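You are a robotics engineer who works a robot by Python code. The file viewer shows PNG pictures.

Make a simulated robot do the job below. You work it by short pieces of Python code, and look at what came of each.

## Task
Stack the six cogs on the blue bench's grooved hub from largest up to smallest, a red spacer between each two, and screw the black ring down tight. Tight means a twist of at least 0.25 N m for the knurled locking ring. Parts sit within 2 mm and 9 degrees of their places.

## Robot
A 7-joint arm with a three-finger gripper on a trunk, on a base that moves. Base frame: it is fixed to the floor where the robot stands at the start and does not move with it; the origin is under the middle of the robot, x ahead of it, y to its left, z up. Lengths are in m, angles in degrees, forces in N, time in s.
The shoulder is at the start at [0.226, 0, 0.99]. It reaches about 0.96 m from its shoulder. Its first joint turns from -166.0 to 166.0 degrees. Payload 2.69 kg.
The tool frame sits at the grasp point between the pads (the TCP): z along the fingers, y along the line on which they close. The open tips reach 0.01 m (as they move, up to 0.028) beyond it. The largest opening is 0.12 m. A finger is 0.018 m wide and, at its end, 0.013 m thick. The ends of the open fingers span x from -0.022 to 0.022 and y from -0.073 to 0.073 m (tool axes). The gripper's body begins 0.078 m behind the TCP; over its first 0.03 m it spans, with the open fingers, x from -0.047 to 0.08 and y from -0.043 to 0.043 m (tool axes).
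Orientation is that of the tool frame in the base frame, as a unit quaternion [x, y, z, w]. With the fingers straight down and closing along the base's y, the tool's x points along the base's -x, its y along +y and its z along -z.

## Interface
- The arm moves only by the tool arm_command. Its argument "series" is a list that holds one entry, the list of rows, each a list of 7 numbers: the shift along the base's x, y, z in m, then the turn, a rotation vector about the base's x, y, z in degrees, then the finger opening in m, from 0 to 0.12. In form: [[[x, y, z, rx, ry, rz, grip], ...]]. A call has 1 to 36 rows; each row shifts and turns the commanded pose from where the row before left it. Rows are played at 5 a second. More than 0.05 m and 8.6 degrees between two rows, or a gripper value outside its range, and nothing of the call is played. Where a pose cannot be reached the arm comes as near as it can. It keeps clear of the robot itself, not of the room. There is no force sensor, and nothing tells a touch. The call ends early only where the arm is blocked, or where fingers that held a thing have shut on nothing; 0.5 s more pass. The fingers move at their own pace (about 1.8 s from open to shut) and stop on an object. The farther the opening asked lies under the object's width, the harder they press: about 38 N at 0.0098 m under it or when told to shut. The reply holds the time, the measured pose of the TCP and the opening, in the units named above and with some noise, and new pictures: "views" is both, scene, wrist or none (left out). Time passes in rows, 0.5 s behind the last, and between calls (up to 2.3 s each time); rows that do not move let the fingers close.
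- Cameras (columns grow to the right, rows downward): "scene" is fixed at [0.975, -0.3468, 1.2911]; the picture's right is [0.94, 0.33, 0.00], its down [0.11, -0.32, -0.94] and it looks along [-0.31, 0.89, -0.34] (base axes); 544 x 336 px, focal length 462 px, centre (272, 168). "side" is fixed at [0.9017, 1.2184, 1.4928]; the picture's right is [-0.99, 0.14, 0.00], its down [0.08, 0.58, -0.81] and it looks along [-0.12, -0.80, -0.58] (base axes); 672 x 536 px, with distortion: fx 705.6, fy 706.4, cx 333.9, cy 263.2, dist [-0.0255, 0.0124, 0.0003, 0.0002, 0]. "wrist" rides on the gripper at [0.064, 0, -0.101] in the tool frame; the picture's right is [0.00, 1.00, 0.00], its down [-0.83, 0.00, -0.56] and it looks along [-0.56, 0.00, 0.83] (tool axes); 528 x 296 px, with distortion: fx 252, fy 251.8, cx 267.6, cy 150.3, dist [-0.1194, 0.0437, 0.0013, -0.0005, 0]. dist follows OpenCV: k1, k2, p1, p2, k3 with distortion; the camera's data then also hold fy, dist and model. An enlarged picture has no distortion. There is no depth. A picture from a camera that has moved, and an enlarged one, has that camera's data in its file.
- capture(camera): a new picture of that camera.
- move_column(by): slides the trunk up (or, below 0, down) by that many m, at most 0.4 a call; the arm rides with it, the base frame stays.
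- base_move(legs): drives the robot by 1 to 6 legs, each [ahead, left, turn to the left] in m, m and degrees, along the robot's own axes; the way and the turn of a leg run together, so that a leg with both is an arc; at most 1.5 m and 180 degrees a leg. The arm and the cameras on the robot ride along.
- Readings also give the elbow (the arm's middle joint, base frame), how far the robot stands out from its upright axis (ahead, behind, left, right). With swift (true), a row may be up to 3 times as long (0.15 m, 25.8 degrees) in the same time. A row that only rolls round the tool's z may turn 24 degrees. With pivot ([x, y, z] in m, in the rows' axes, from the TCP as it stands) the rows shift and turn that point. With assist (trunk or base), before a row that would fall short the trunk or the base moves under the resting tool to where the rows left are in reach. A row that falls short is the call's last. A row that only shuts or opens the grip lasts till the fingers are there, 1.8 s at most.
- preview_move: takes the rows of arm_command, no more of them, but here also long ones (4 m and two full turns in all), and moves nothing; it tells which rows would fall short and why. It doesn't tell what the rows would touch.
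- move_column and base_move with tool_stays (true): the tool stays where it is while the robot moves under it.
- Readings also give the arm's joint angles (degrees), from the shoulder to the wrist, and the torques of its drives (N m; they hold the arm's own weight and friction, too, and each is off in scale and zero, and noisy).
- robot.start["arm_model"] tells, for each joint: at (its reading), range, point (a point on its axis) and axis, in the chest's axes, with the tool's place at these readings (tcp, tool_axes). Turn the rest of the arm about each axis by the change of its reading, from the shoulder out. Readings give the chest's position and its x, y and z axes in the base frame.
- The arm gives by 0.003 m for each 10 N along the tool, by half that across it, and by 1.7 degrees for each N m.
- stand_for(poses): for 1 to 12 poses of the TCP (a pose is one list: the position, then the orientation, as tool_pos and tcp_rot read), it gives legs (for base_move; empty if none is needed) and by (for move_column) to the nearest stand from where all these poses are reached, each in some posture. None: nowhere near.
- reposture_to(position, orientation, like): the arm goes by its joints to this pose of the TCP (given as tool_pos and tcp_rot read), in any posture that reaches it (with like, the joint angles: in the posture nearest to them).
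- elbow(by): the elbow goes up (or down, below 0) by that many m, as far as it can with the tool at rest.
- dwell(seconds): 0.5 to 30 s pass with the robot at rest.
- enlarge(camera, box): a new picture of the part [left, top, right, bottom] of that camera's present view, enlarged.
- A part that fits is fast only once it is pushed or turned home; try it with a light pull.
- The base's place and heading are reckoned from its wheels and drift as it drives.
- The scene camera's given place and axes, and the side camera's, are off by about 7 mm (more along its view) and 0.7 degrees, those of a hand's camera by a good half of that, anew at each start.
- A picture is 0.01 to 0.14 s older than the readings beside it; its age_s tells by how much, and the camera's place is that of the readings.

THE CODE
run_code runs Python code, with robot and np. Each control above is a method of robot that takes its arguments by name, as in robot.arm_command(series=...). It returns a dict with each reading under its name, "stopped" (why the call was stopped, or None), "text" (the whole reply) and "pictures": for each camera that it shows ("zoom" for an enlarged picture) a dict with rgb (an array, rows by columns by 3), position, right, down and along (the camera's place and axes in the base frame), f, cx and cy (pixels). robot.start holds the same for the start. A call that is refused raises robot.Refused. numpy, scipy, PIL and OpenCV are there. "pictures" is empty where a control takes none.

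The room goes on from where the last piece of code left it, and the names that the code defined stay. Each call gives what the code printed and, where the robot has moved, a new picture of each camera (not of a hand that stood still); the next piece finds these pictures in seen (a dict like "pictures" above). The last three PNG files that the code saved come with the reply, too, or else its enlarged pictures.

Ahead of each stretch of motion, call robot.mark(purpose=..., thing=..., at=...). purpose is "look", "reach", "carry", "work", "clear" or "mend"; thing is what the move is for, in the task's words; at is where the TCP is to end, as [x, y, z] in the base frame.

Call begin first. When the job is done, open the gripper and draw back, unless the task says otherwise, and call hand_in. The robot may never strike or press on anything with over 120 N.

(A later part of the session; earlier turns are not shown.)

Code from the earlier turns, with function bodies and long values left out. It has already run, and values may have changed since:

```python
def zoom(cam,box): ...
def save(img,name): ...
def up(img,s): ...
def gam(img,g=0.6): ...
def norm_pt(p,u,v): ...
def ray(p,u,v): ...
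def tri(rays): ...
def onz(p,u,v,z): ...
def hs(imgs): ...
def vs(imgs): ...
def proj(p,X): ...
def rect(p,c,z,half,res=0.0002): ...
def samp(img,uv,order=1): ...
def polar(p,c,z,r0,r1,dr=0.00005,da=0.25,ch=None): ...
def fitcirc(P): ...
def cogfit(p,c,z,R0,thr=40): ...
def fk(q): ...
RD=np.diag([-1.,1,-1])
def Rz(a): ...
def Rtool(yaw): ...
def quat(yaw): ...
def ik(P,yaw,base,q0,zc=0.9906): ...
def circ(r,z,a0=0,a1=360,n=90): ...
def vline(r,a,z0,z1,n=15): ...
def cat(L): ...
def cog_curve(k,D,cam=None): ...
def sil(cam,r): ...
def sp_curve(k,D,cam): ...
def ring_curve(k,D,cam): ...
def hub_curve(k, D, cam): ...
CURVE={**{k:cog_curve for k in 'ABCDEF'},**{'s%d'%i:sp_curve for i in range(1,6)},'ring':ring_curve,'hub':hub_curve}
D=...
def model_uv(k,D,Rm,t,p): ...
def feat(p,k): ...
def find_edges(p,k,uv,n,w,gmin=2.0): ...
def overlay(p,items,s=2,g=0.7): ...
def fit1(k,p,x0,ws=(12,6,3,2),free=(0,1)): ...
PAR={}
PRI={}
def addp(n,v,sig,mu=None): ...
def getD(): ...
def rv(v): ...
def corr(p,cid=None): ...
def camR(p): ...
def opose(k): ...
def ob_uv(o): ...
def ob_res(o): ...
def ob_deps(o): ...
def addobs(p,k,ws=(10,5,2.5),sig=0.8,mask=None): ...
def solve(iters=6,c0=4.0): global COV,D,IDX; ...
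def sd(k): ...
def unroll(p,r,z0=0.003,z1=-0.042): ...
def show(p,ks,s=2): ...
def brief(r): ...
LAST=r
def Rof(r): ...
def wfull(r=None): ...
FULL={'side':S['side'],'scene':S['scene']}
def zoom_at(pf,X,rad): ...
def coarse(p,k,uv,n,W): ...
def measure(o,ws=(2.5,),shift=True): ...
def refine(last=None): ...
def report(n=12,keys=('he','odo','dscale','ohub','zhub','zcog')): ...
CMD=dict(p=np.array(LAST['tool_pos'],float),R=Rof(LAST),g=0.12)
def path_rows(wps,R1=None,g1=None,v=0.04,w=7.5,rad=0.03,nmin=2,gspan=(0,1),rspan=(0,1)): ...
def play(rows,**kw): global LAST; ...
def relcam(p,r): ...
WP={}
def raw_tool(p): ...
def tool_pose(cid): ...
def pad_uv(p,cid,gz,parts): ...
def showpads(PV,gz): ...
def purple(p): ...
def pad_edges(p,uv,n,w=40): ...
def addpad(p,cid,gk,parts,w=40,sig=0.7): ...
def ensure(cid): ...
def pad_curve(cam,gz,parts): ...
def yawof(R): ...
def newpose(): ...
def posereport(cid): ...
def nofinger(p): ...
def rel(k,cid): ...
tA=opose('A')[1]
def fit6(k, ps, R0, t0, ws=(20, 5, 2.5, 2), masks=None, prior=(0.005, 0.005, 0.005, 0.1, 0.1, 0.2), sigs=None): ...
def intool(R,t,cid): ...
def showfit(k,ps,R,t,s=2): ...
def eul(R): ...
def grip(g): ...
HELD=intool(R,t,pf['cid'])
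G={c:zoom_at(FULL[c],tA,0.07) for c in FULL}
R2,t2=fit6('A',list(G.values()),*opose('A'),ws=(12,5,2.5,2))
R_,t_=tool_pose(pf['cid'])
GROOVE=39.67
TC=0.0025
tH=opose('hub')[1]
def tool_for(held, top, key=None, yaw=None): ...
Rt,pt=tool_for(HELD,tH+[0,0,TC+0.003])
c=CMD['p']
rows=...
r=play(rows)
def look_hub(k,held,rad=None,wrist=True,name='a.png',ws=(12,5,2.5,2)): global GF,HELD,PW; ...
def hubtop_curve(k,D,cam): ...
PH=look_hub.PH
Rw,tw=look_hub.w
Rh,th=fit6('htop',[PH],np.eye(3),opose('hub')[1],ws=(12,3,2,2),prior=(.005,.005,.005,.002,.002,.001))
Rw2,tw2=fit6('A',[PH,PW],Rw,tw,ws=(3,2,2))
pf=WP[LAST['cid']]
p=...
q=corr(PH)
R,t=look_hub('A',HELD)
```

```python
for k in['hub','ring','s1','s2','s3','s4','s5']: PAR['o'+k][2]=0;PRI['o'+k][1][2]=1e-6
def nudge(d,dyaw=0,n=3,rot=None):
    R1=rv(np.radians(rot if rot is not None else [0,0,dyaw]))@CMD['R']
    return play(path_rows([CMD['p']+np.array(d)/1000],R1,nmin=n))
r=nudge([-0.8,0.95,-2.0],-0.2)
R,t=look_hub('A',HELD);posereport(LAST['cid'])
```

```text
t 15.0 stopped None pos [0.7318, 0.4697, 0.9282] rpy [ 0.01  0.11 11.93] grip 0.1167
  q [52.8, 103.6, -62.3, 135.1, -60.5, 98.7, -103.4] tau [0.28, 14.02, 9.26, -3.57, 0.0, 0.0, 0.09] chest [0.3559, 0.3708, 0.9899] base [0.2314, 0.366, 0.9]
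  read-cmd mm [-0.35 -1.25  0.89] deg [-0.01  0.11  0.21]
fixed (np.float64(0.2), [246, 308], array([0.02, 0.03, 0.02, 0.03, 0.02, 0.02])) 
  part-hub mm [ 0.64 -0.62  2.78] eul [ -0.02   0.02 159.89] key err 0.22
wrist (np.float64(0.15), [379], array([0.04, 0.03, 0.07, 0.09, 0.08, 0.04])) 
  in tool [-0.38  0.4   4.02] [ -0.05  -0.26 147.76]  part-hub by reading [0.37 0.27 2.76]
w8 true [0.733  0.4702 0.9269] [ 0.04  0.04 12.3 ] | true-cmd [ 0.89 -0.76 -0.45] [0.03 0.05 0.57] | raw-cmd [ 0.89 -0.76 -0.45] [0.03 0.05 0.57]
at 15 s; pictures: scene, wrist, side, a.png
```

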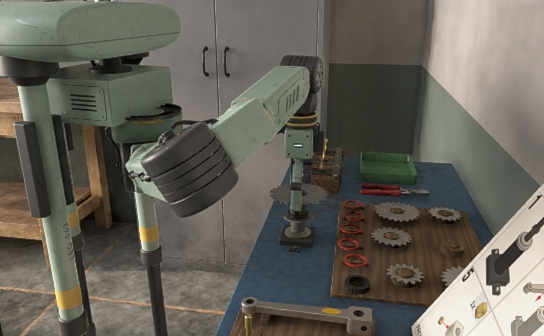

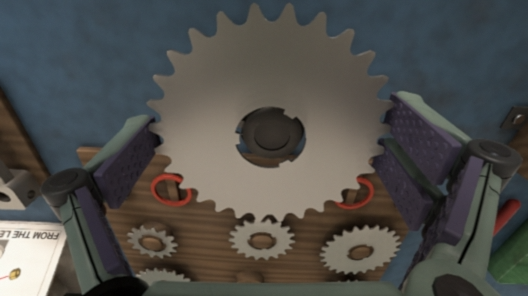

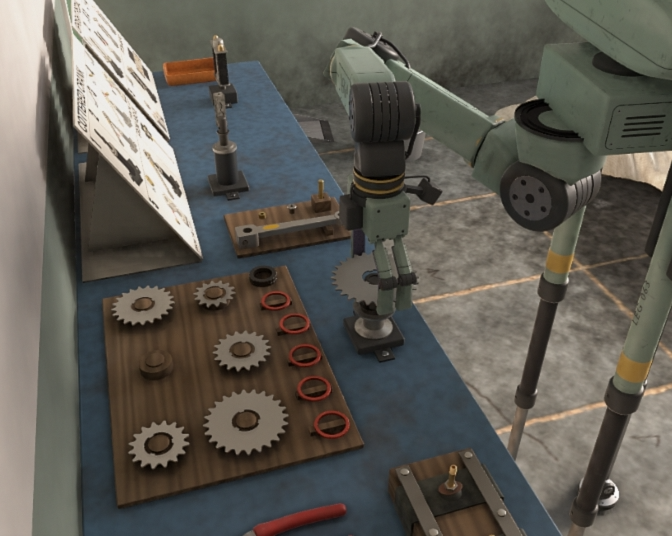

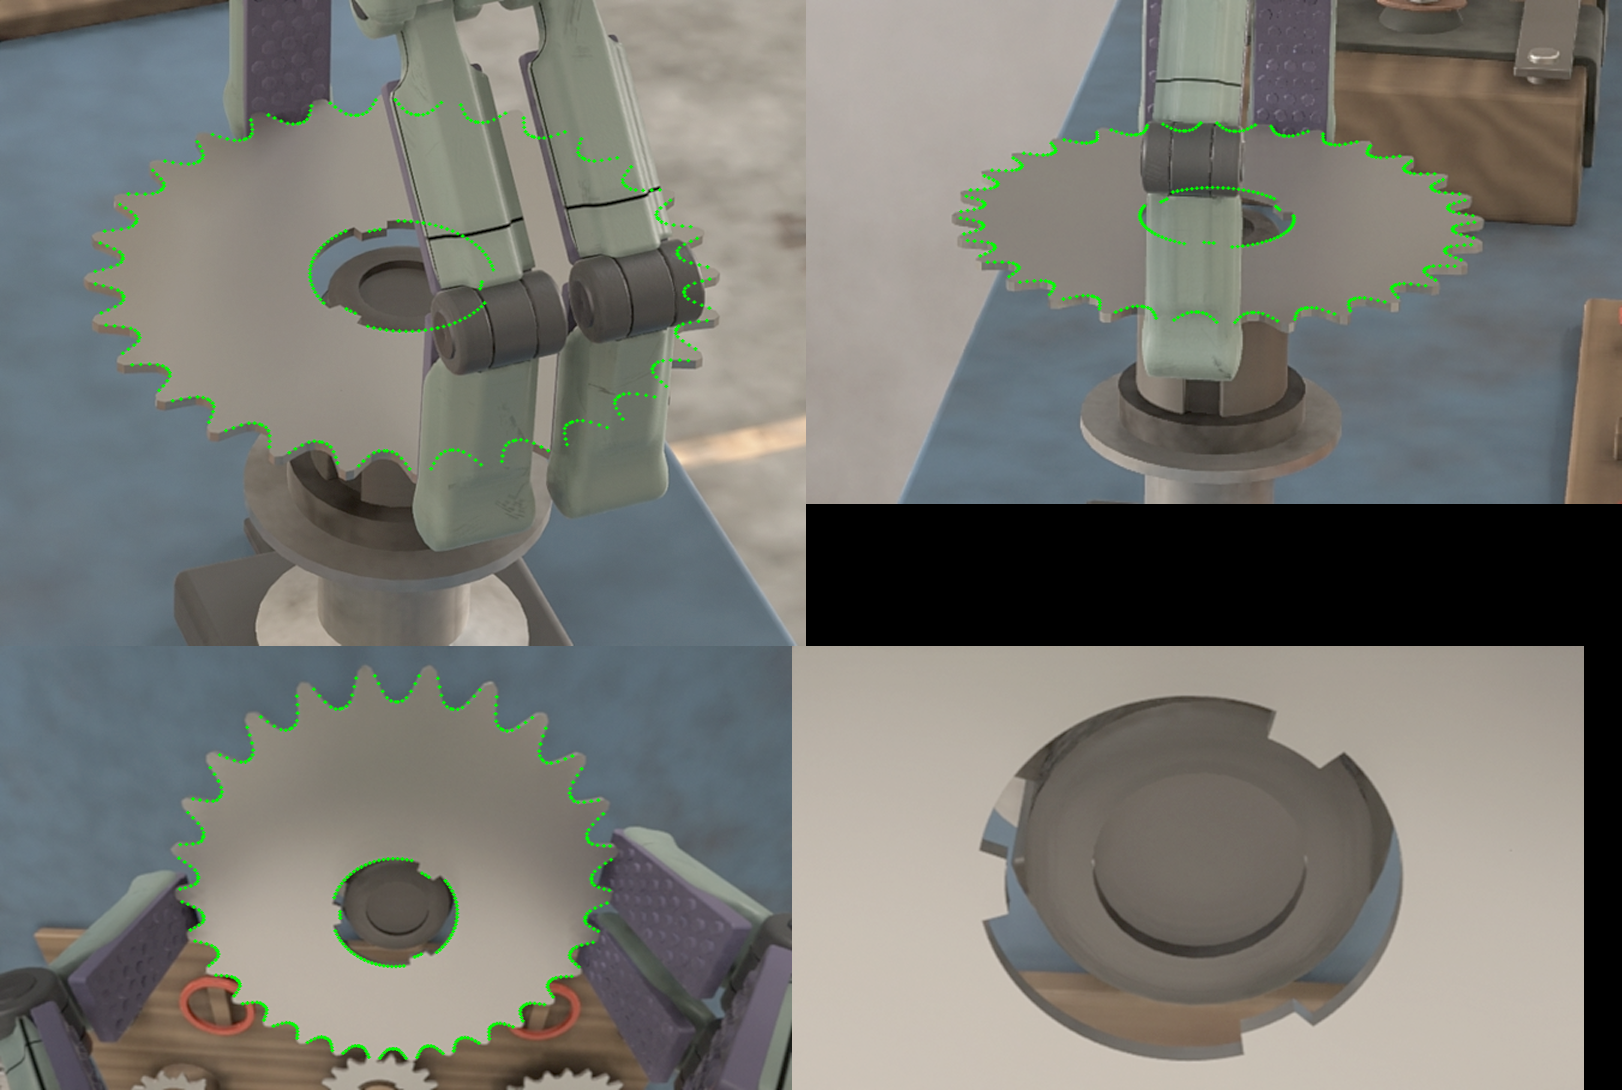

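```python
def steps(L,g=None):
    return play([[x[0]/1000,x[1]/1000,x[2]/1000,0,0,x[3] if len(x)>3 else 0,CMD['g'] if g is None else g] for x in L])
r=steps([[-0.6,0.6,-0.3],[0,0,-0.7],[0,0,-1.5],[0,0,-1.5],[0,0,-1.5]])
R,t=look_hub('A',HELD);posereport(LAST['cid'])
```

```text
t 16.4 stopped None pos [0.7311, 0.471, 0.9215] rpy [ 0.01  0.11 12.06] grip 0.1167
  q [52.8, 103.2, -63.2, 135.7, -61.3, 98.2, -103.2] tau [0.23, 13.46, 8.76, -3.77, -0.12, 0.04, 0.08] chest [0.3559, 0.3708, 0.9899] base [0.2313, 0.366, 0.9]
  read-cmd mm [-0.45 -0.55 -0.31] deg [-0.01  0.11  0.33]
fixed (np.float64(0.22), [239, 313], array([0.02, 0.03, 0.02, 0.03, 0.02, 0.02])) 
  part-hub mm [ 0.41  0.   -3.02] eul [ -0.09  -0.02 159.91] key err 0.24
wrist (np.float64(0.16), [378], array([0.04, 0.03, 0.07, 0.09, 0.08, 0.04])) 
  in tool [-0.38  0.41  3.99] [ -0.07  -0.24 147.74]  part-hub by reading [ 0.15  0.29 -3.05]
w9 true [0.7328 0.4702 0.921 ] [ 0.01  0.09 12.09] | true-cmd [ 1.27 -1.36 -0.8 ] [-0.01  0.09  0.37] | raw-cmd [ 1.27 -1.36 -0.8 ] [-0.01  0.09  0.37]
at 16 s; pictures: scene, wrist, side, a.png
```

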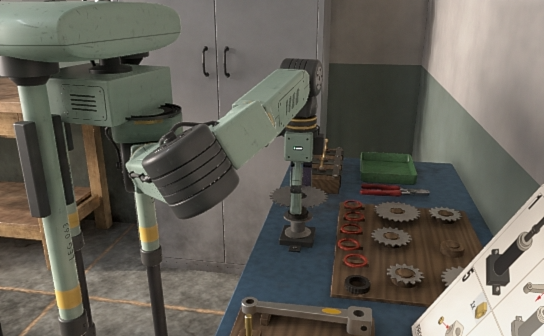

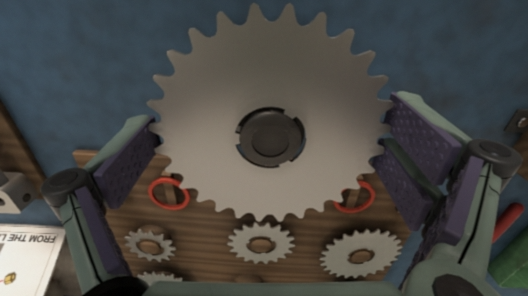

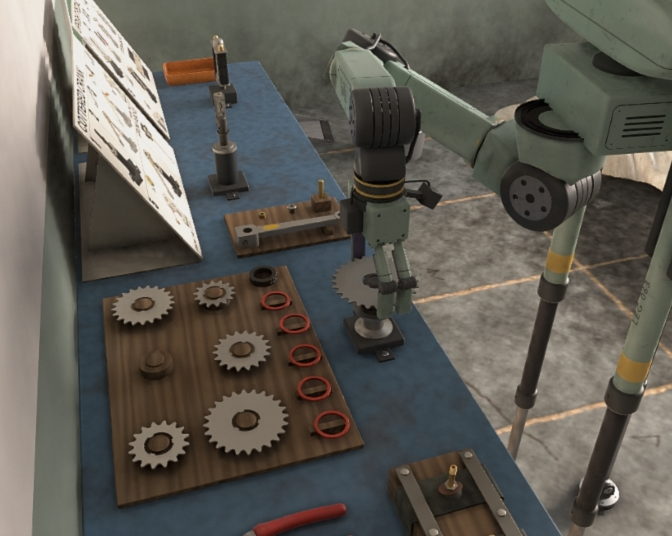

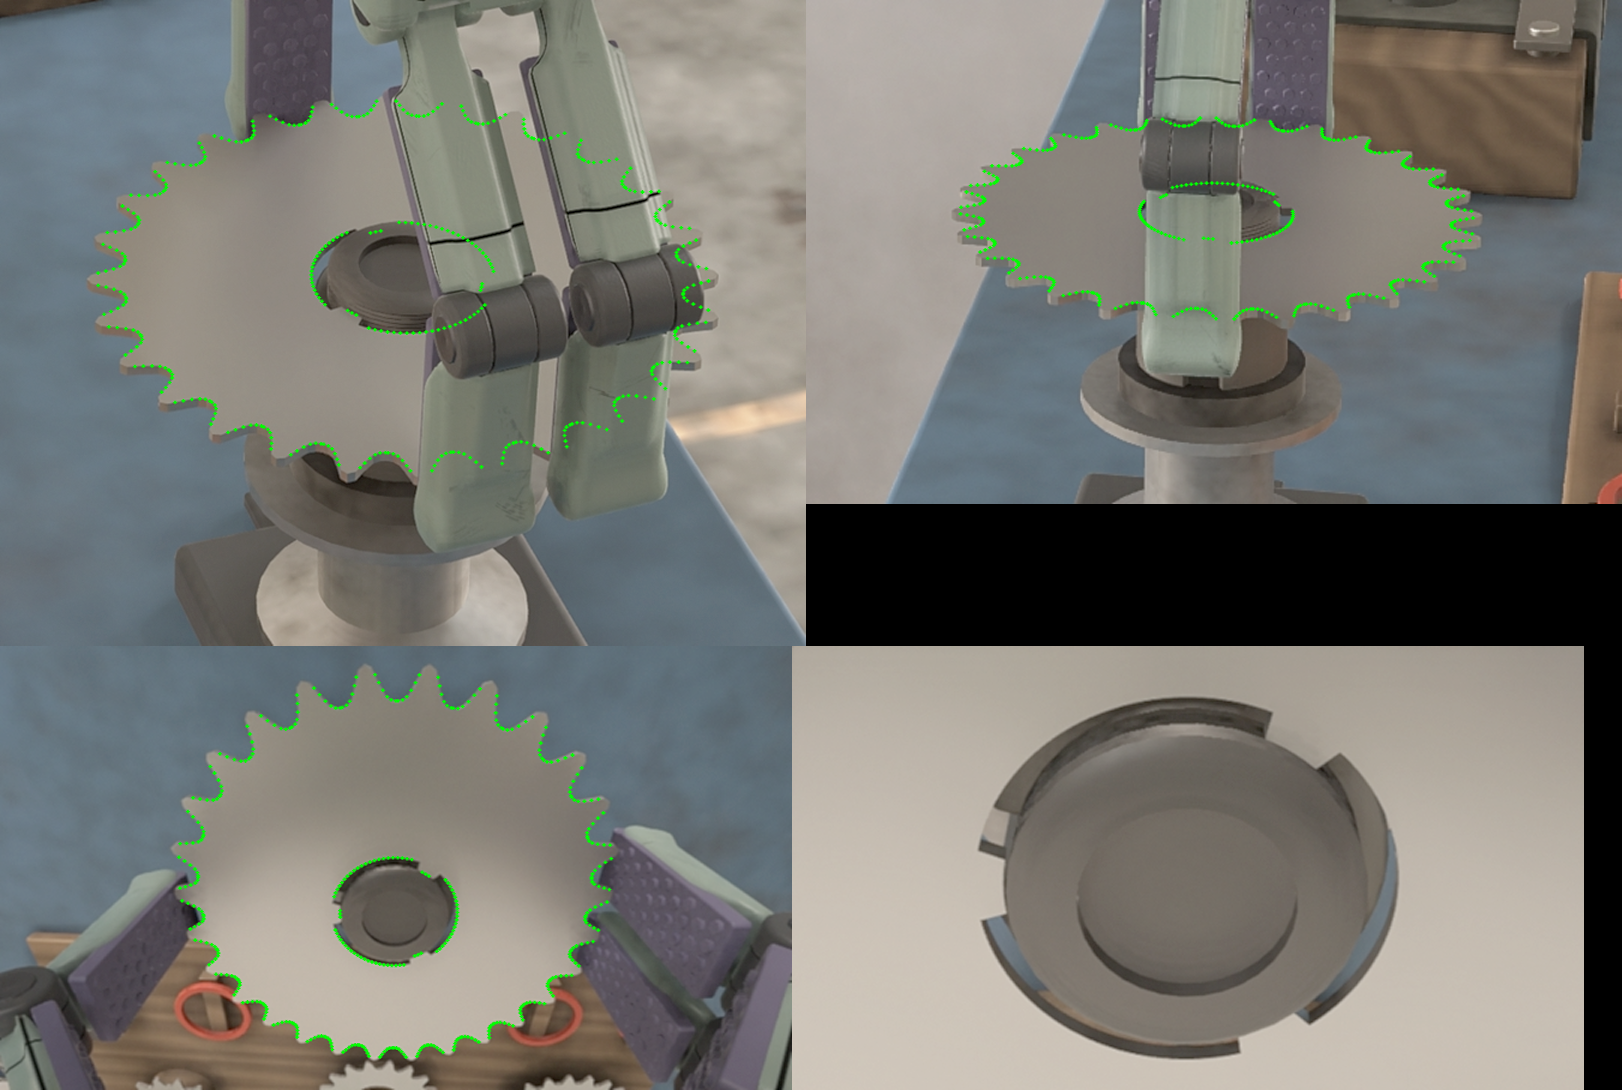

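```python
r=steps([[-0.45,0,-0.4],[0,0,-1.0],[0,0,-1.5],[0,0,-1.5]])
R,t=look_hub('A',HELD);posereport(LAST['cid'])
```

```text
t 17.5 stopped None pos [0.7324, 0.4705, 0.9174] rpy [ 0.01  0.11 12.06] grip 0.1167
  q [52.9, 102.9, -63.7, 136.1, -61.7, 98.0, -103.1] tau [0.09, 13.45, 8.75, -3.55, -0.1, 0.04, 0.07] chest [0.3559, 0.3708, 0.9899] base [0.2313, 0.366, 0.9]
  read-cmd mm [ 1.3  -1.05 -0.01] deg [-0.01  0.11  0.33]
fixed (np.float64(0.21), [238, 325], array([0.02, 0.03, 0.02, 0.03, 0.02, 0.02])) 
  part-hub mm [-0.23 -0.33 -6.86] eul [ -0.1    0.03 159.92] key err 0.25
wrist (np.float64(0.12), [364], array([0.04, 0.03, 0.07, 0.09, 0.08, 0.04])) 
  in tool [-0.34  0.41  3.98] [ -0.08  -0.3  147.74]  part-hub by reading [-1.21  0.29 -6.44]
w10 true [0.7315 0.4702 0.9176] [-0.04  0.08 12.28] | true-cmd [ 0.4  -1.34  0.2 ] [-0.06  0.07  0.55] | raw-cmd [ 0.4  -1.34  0.2 ] [-0.06  0.07  0.55]
at 18 s; pictures: scene, wrist, side, a.png
```

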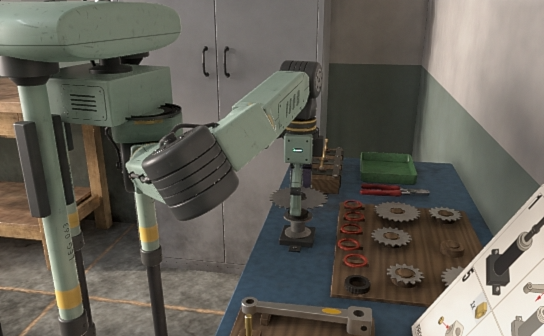

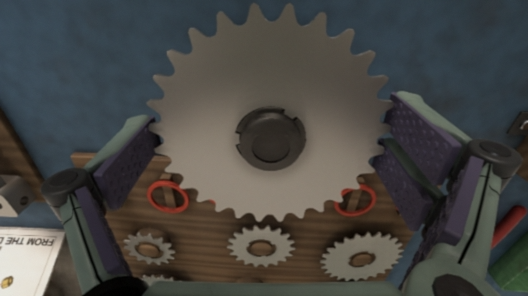

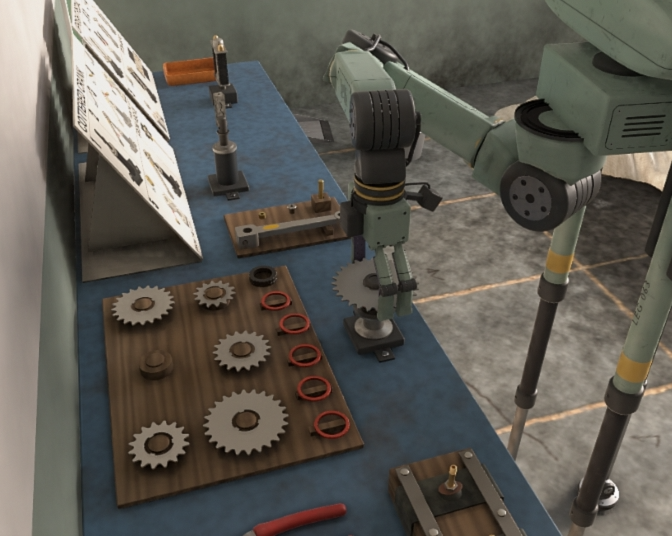

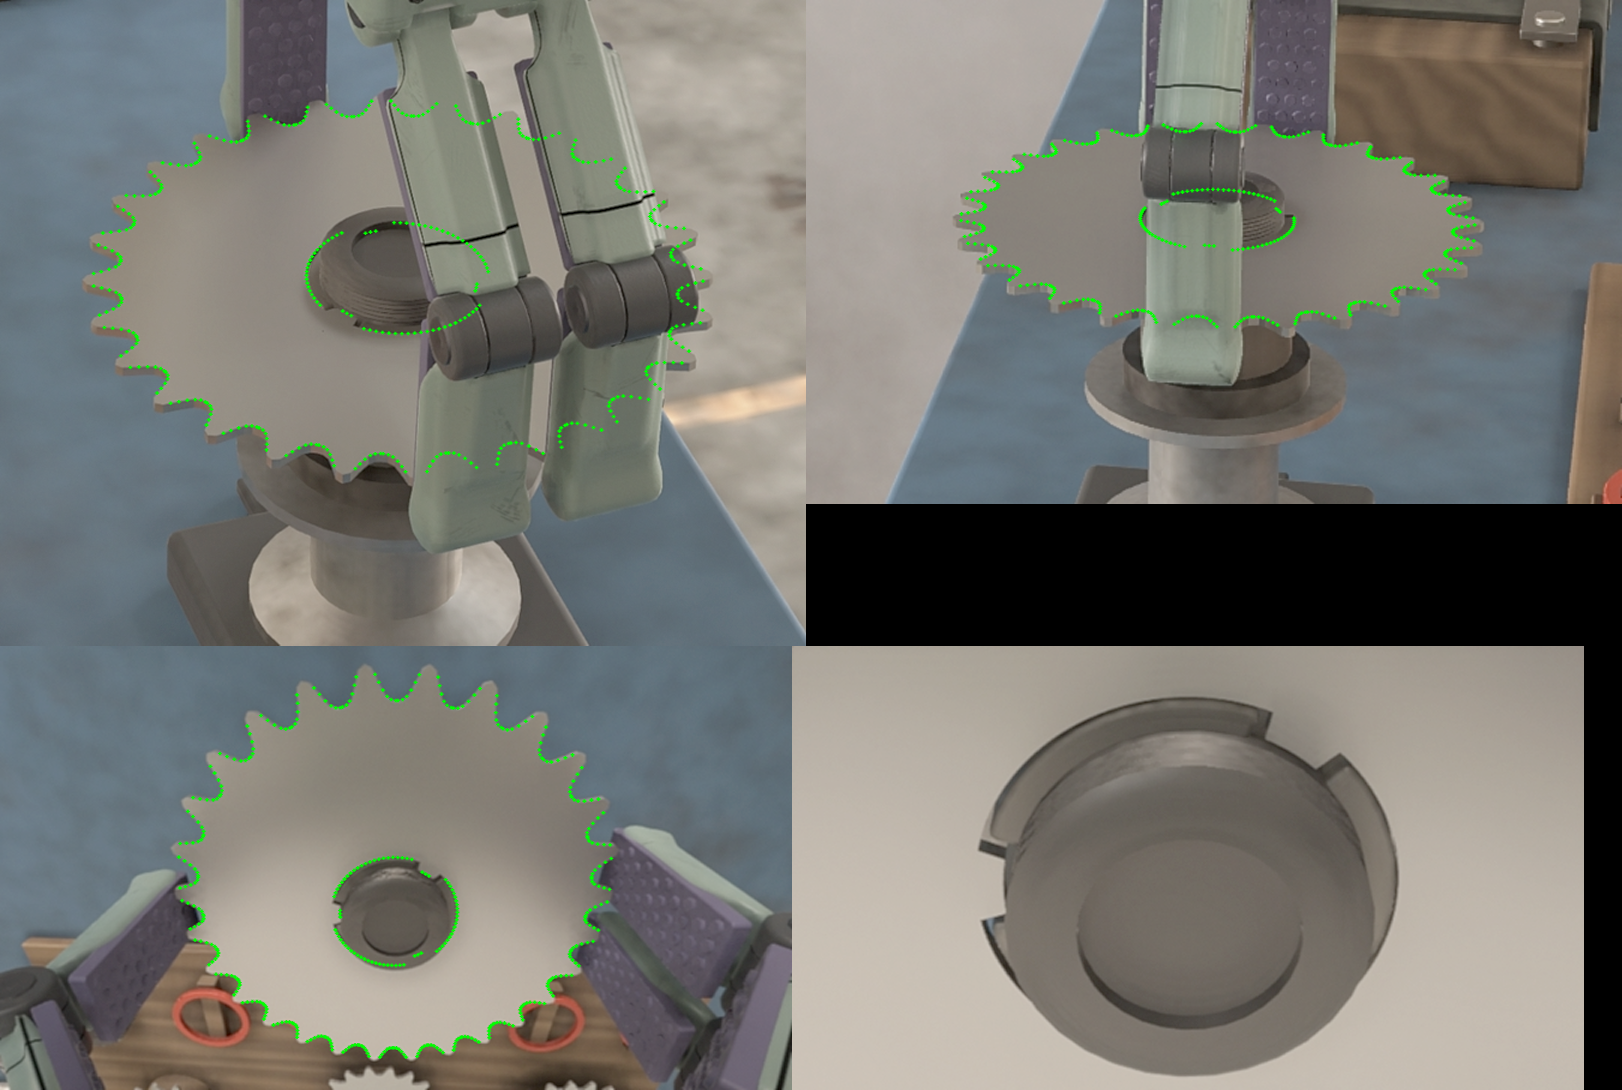

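```python
r=nudge([0.1,0.2,-29.6],n=8)
R,t=look_hub('A',HELD);print('shoulder',-D['hsz']*D['scale']*1000)
```

```text
t 19.4 stopped None pos [0.7324, 0.4688, 0.8886] rpy [ 0.01  0.11 11.93] grip 0.1167
  q [53.0, 101.0, -67.8, 138.4, -66.0, 95.9, -102.5] tau [-0.04, 13.57, 9.11, -3.05, -0.1, 0.01, 0.05] chest [0.3559, 0.3708, 0.9899] base [0.2313, 0.366, 0.9]
  read-cmd mm [ 1.2  -2.95  0.79] deg [-0.01  0.11  0.21]
fixed (np.float64(0.22), [218, 314], array([0.02, 0.03, 0.02, 0.03, 0.02, 0.02])) 
  part-hub mm [  0.08  -0.24 -35.98] eul [ -0.1    0.05 159.89] key err 0.22
wrist (np.float64(0.16), [344], array([0.04, 0.03, 0.07, 0.09, 0.09, 0.04])) 
  in tool [-0.27  0.4   3.95] [ -0.06  -0.38 147.76]  part-hub by reading [ -0.48  -0.25 -36.03]
shoulder -39.44609466929478
at 19 s; pictures: scene, wrist, side, a.png
```

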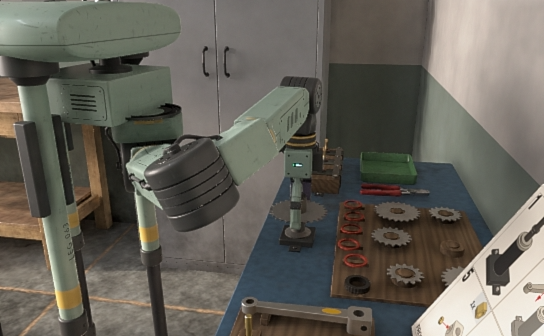

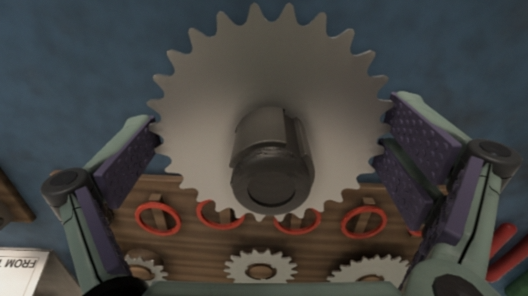

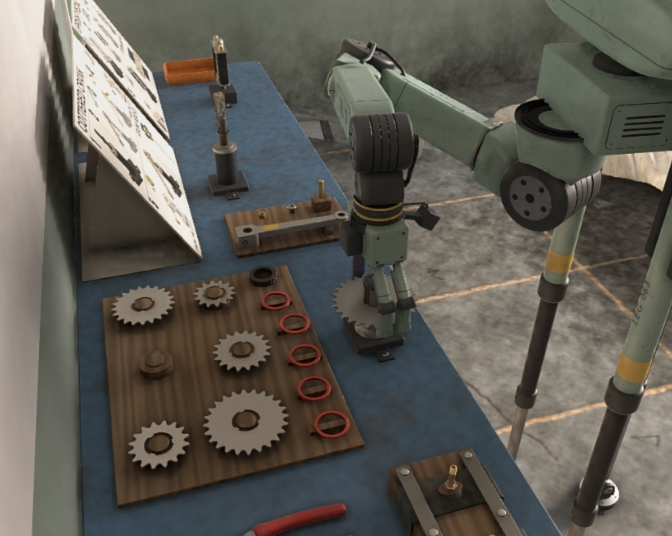

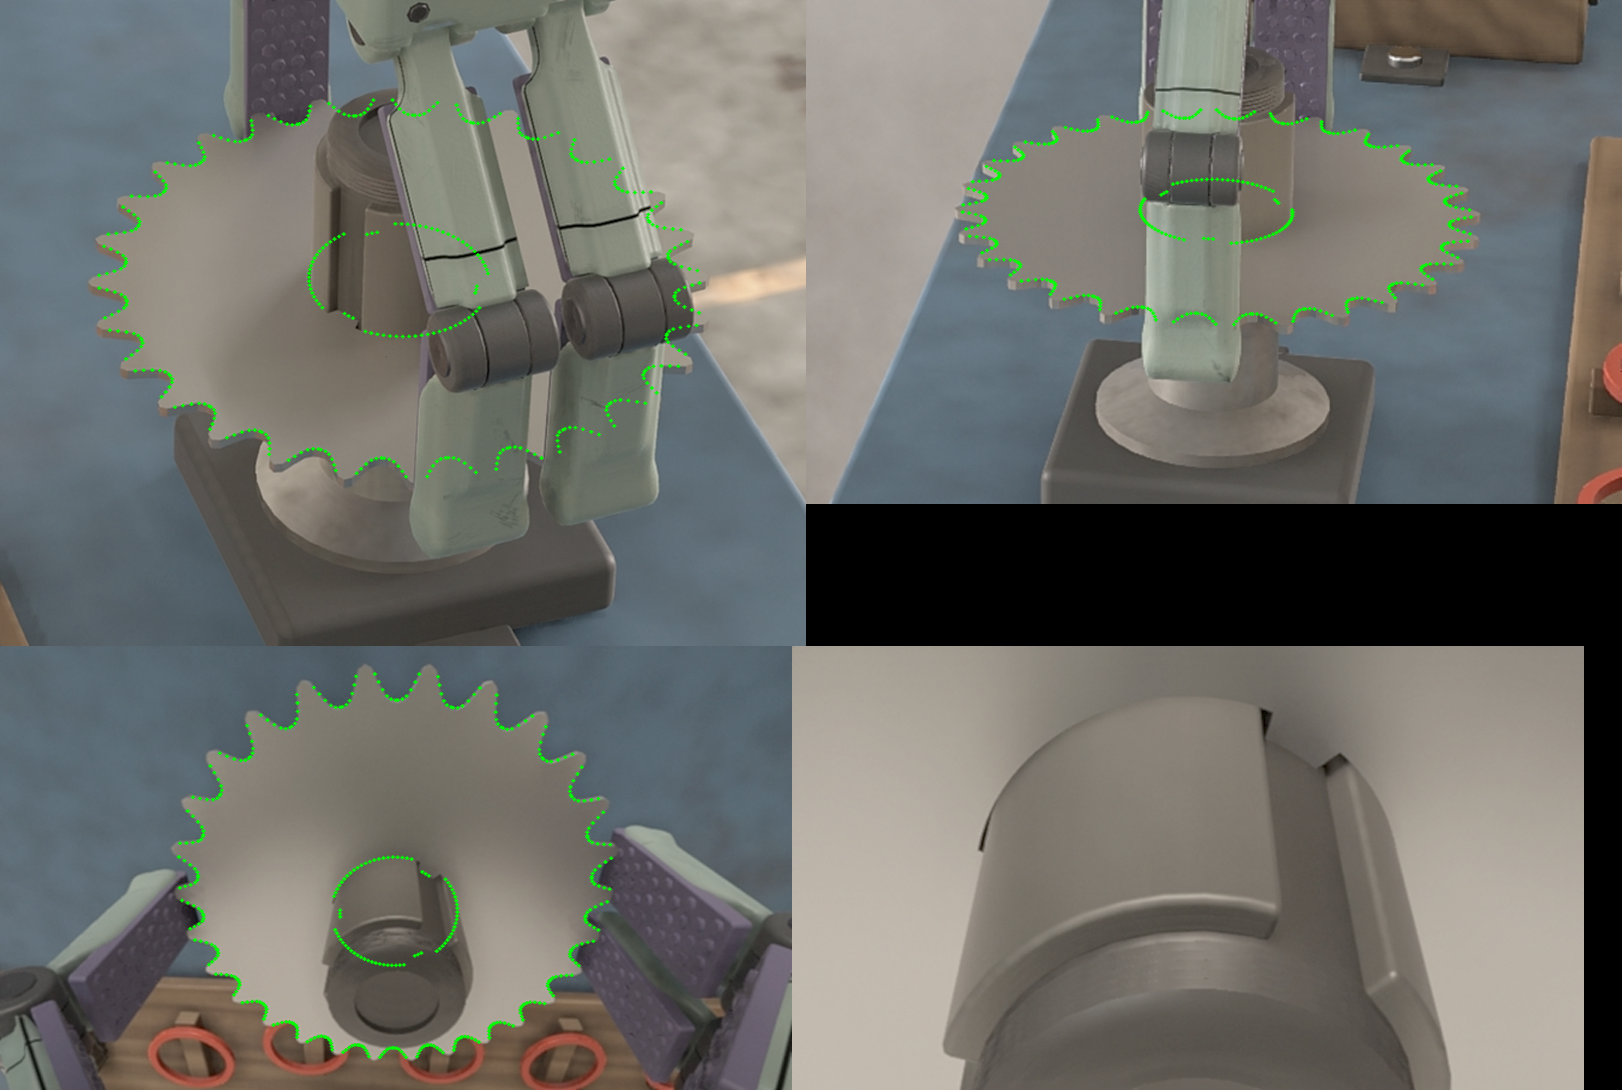

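```python
r=nudge([0,0.2,-2.3],n=2)
R,t=look_hub('A',HELD)
robot.mark(purpose='clear',thing='largest cog',at=(CMD['p']+[0,0,0.07]).tolist())
r=grip(0.12)
R,t=look_hub('A',HELD);STACK={'A':(R,t)}
```

```text
t 20.0 stopped None pos [0.732, 0.4707, 0.8868] rpy [ 0.11 -0.01 11.93] grip 0.1167
  q [53.1, 100.8, -68.0, 138.5, -66.2, 95.8, -102.6] tau [0.75, 12.88, 7.32, -2.72, -0.06, -0.05, -0.07] chest [0.3557, 0.3707, 0.99] base [0.2314, 0.366, 0.9]
  read-cmd mm [ 0.8  -1.25  1.29] deg [0.11 0.01 0.21]
fixed (np.float64(0.2), [220, 321], array([0.02, 0.03, 0.02, 0.03, 0.02, 0.02])) 
  part-hub mm [  0.22  -0.14 -37.39] eul [ -0.04  -0.01 159.9 ] key err 0.23
wrist (np.float64(0.19), [340], array([0.04, 0.03, 0.07, 0.09, 0.09, 0.04])) 
  in tool [-0.27  0.36  3.88] [ -0.09  -0.47 147.74]  part-hub by reading [ -1.12  -0.01 -38.59]
t 20.6 stopped None pos [0.7312, 0.4705, 0.886] rpy [ 0.11 -0.01 11.48] grip 0.1199
  q [53.1, 100.9, -68.2, 138.6, -66.3, 95.7, -102.1] tau [0.1, 13.74, 8.57, -2.97, 0.04, 0.02, 0.06] chest [0.3558, 0.3708, 0.9899] base [0.2314, 0.366, 0.9]
  read-cmd mm [-0.   -1.45  0.49] deg [ 0.11  0.01 -0.25]
fixed (np.float64(0.18), [227, 299], array([0.02, 0.03, 0.02, 0.03, 0.02, 0.02])) 
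  part-hub mm [  0.17  -0.13 -37.42] eul [  0.02  -0.02 159.58] key err -0.09
wrist (np.float64(0.19), [350], array([0.04, 0.03, 0.07, 0.08, 0.09, 0.04])) 
  in tool [-0.03  0.32  2.83] [ -0.09  -0.4  147.94]  part-hub by reading [ -0.28  -0.17 -37.39]
at 21 s; pictures: scene, wrist, side, a.png
```

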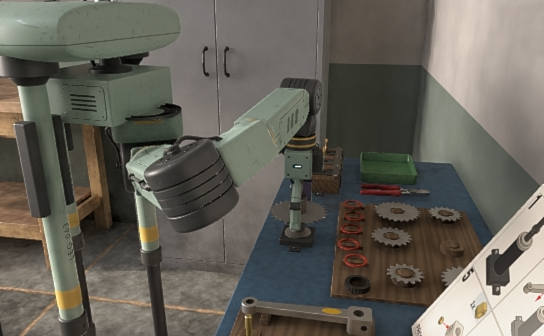

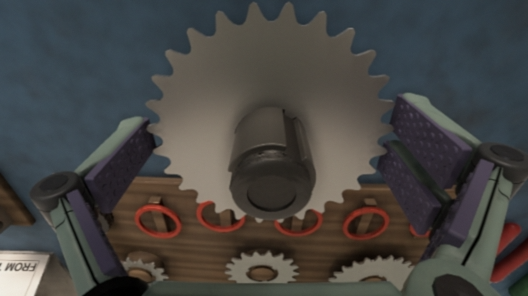

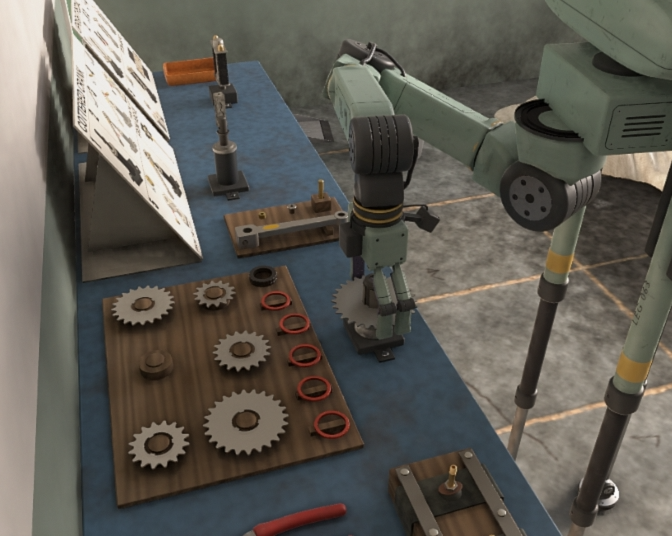

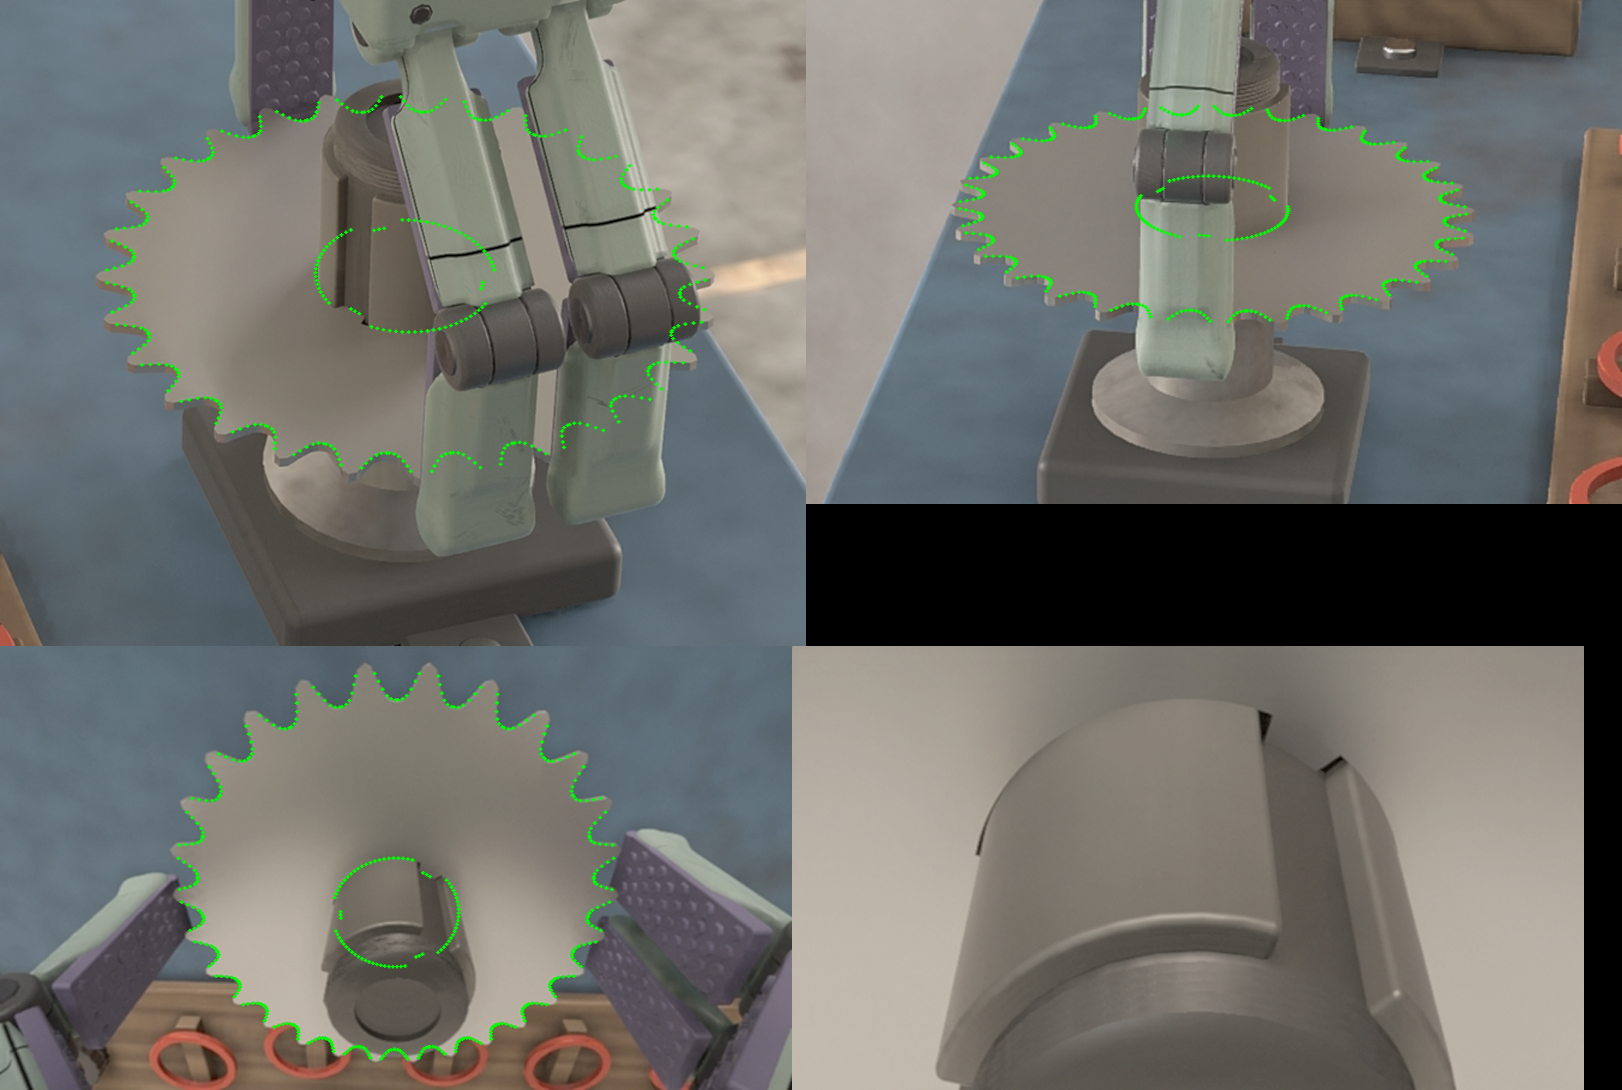

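```python
TC=0.002;OFF=np.array([0.0009,-0.0011,-0.0003]);BY=9.7
tS=opose('s3')[1];print(tS)
c=CMD['p'];pt=tS+[0,0,0.028+0.007]-OFF
r=play(path_rows([c+[0,0,0.02]],v=0.007))
G={cc:zoom_at(FULL[cc],STACK['A'][1],0.066) for cc in FULL}
R2,t2=fit6('A',list(G.values()),*STACK['A'],ws=(12,5,2.5,2));print(fit6.info,'moved',(t2-STACK['A'][1])*1000,eul(R2))
assert abs(t2[2]-STACK['A'][1][2])<0.0005 and fit6.info[0]<0.4
robot.mark(purpose='reach',thing='red spacer',at=(tS+[0,0,0.025]).tolist())
rows=path_rows([[c[0],c[1],0.972],[pt[0],pt[1],0.962],pt],Rtool(BY),0.049,rad=[0.035,0.04],gspan=(0.25,1),v=0.035)
r=play(rows);print(r['elbow'])
pf=newpose()
for k in['s3','s2','s4','D']:
    p=zoom_at(pf,opose(k)[1],D.get('R'+k,0.024)+0.006);print(k,addobs(p,k,(25,4,2.5),mask=nofinger(p)))
    if k=='s3': P3=p
refine(4);report(4,('he','dscale','zsp','dso','dsi','dst'));posereport(pf['cid']);print(rel('s3',pf['cid']))
addp('g49',[0.0486,0.0278],[.0005,.002])
G={cc:zoom_at(FULL[cc],tS+[0,0,0.008],0.04) for cc in FULL}
PV=[(P3,pf['cid'],[(0,'l'),(1,'l'),(2,'l')]),(G['scene'],pf['cid'],[(1,'l'),(2,'l')]),(G['side'],pf['cid'],[(0,'l')])]
save(vs([overlay(p,[(pad_uv(p,c,PAR['g49'],parts)[0],(0,255,255)),(model_uv('s3',D,*opose('s3'),corr(p))[0],(0,255,0))],2) for p,c,parts in PV]),'a.png')
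```

```text
[0.8363 0.5181 0.8383]
t 21.9 stopped None pos [0.7314, 0.4713, 0.9064] rpy [ 0.11 -0.01 11.48] grip 0.1199
  q [52.8, 102.1, -65.2, 137.1, -63.4, 97.1, -102.2] tau [0.83, 13.41, 8.91, -3.93, 0.06, 0.11, -0.01] chest [0.3558, 0.3708, 0.9899] base [0.2314, 0.366, 0.9]
  read-cmd mm [ 0.2  -0.65  0.89] deg [ 0.11  0.01 -0.25]
(np.float64(0.2), [250, 344], array([0.02, 0.03, 0.02, 0.03, 0.02, 0.02])) moved [ 0.0109  0.0132 -0.0053] [  0.02  -0.02 159.57]
t 24.2 stopped None pos [0.836, 0.5183, 0.8742] rpy [ 0.23 -0.02  9.76] grip 0.0491
  q [41.1, 101.3, -77.5, 119.6, -74.0, 94.9, -108.7] tau [0.73, 15.98, 11.05, -2.02, -0.07, 0.02, 0.01] chest [0.3562, 0.3715, 0.9918] base [0.2314, 0.366, 0.9]
  read-cmd mm [ 0.57 -0.89  0.56] deg [0.23 0.02 0.06]
[0.7471, 0.1679, 1.0692]
s3 (array([-5.8193, -5.0348]), 180)
s2 (array([-6.6211, -4.9134]), 180)
s4 (array([-5.3459, -5.191 ]), 74)
D (array([-5.4181, -3.2793]), 236)
s3 w14 180 0.35 | s2 w14 180 0.35 | s4 w14 74 0.31 | D w14 237 0.08
he [-0.85  0.1   0.91 -1.37 -1.26 -2.18] [0.09 0.12 0.18 0.78 0.55 0.31]
dscale [1015.83] [1.19]
zsp [838.3] [0.35]
dso [20.72] [0.01]
dsi [17.11] [0.01]
dst [3.39] [0.03]
w14 true [0.8363 0.5185 0.8744] [ 0.14 -0.06  9.98] | true-cmd [ 0.82 -0.66  0.77] [ 0.15 -0.03  0.28] | raw-cmd [ 0.23 -1.7   0.7 ] [ 0.13 -0.01  0.25]
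[ 0.1947 -0.7143 36.1093]
at 24 s; pictures: scene, wrist, side
```

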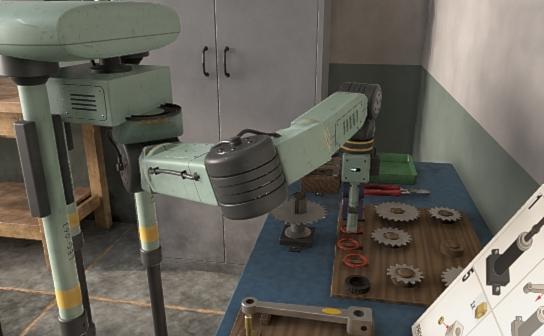

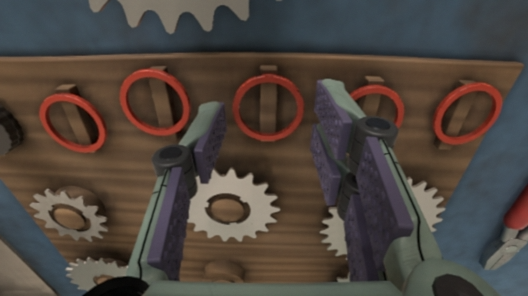

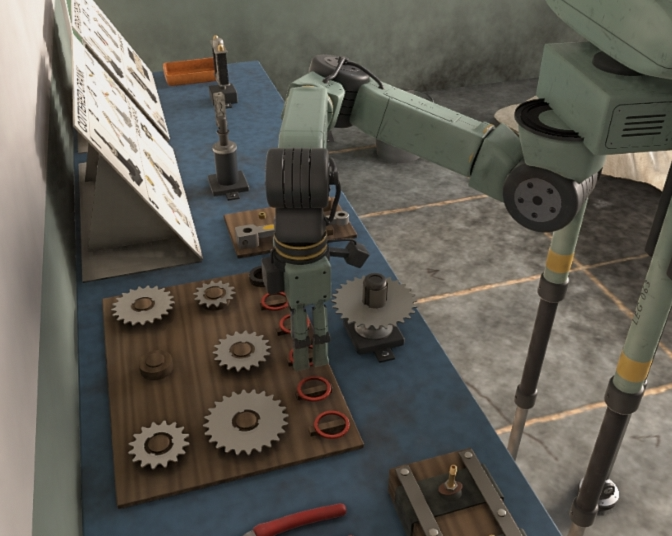

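```python
for p,c,parts in PV[:1]: print(addpad(p,c,'g49',[(0,'l'),(1,'l'),(2,'l')],w=8))
solve(3,2);report(1,('g49','pad','he'))
save(hs([overlay(p,[(pad_uv(p,c,PAR['g49'],parts)[0],(0,255,255)),(model_uv('s3',D,*opose('s3'),corr(p))[0],(0,255,0))],1.3) for p,c,parts in PV[1:]]),'b.png')
save(hs([overlay(p,[(pad_uv(p,c,PAR['g49'],parts)[0],(0,255,255)),(model_uv('s3',D,*opose('s3'),corr(p))[0],(0,255,0))],2.5) for p,c,parts in PV[:1]]),'c.png')
```

```text
(array([ 2.0929, -2.0732, -1.9221]), np.int64(42))
pad w14 42 0.20
g49 [48.89 26.65] [0.41 1.05]
pad [  0.91   9.09   0.48  12.98  11.78 -10.9 ] [0.31 0.14 0.18 0.04 8.36 6.72]
he [-0.83  0.12  0.89 -1.34 -1.33 -2.17] [0.08 0.12 0.18 0.78 0.53 0.31]
at 24 s; pictures: b.png, c.png
```

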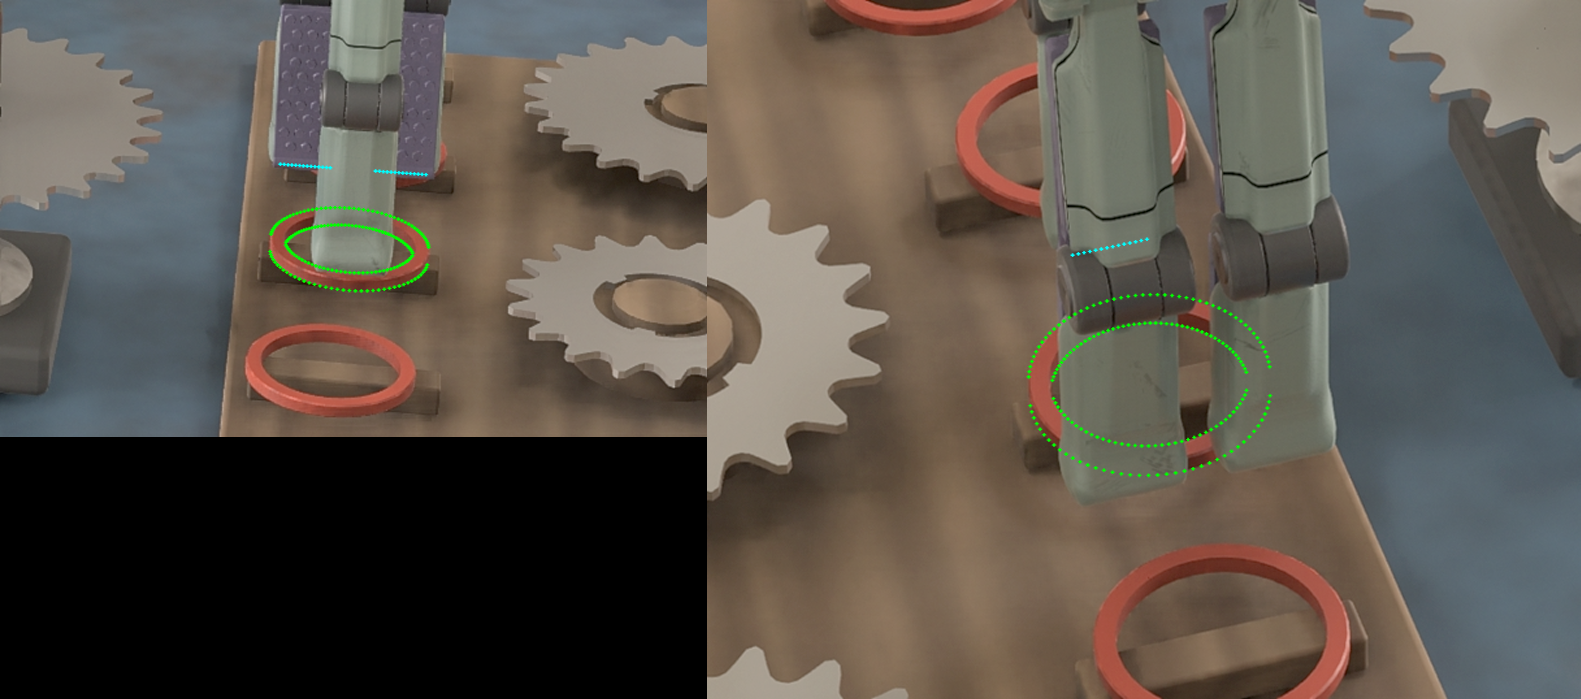

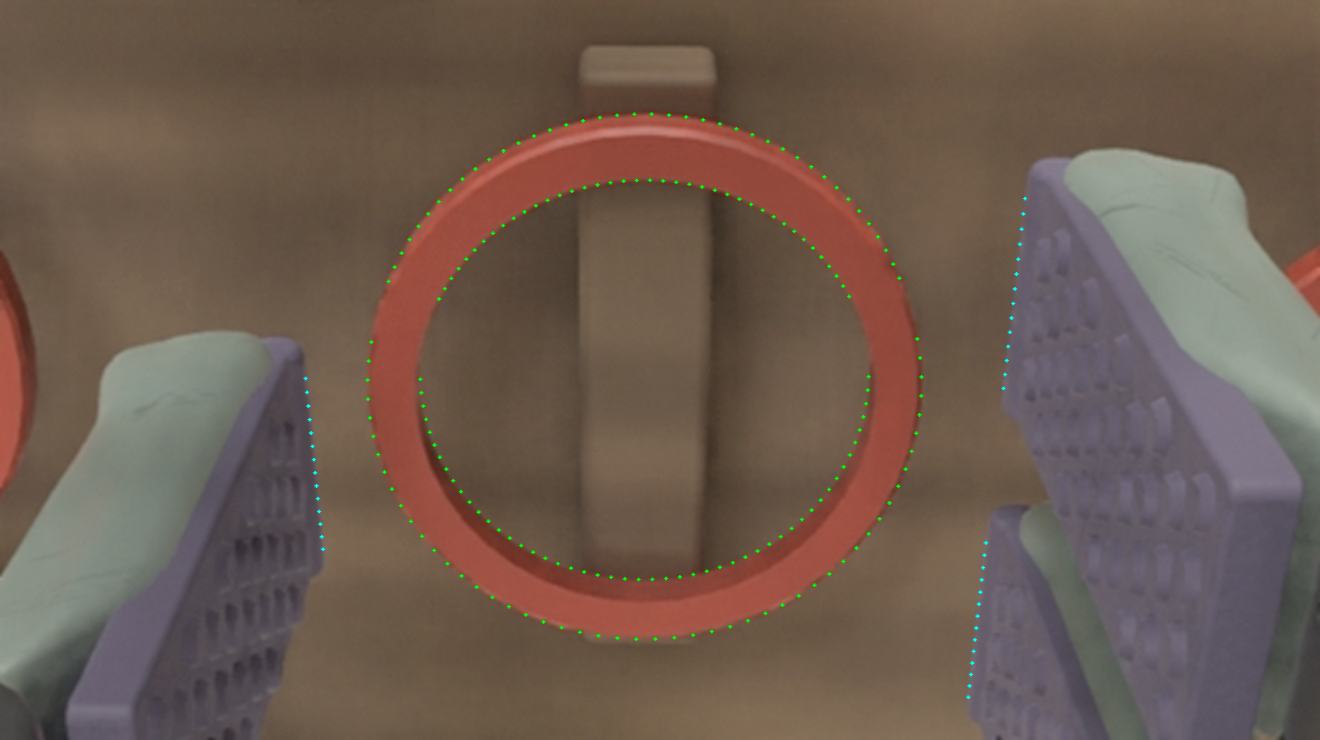

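```python
print(addpad(G['scene'],pf['cid'],'g49',[(1,'l+'),(2,'l-')],w=6))
solve(4,8);report(2,('g49','pad','he'))
im=overlay(G['scene'],[(pad_uv(G['scene'],pf['cid'],PAR['g49'],[(1,'l+'),(2,'l-')])[0],(0,255,255))],6)
save(im[500:1400,1100:2200],'b.png')
print(rel('s3',pf['cid']),D['st']*D['scale'])
```

```text
(array([1.9572, 3.408 ]), np.int64(28))
pad w14 42 0.18 | pad scene 28 0.51
g49 [49.39 27.88] [0.09 0.1 ]
pad [  0.87   9.09   0.44  12.98  12.57 -10.2 ] [0.3  0.14 0.18 0.03 8.12 6.5 ]
he [-0.85  0.07  0.89 -1.87 -1.23 -2.17] [0.08 0.12 0.18 0.75 0.52 0.3 ]
[ 0.1618 -0.7223 36.0777] 0.00344507021321127
at 24 s; pictures: b.png
```

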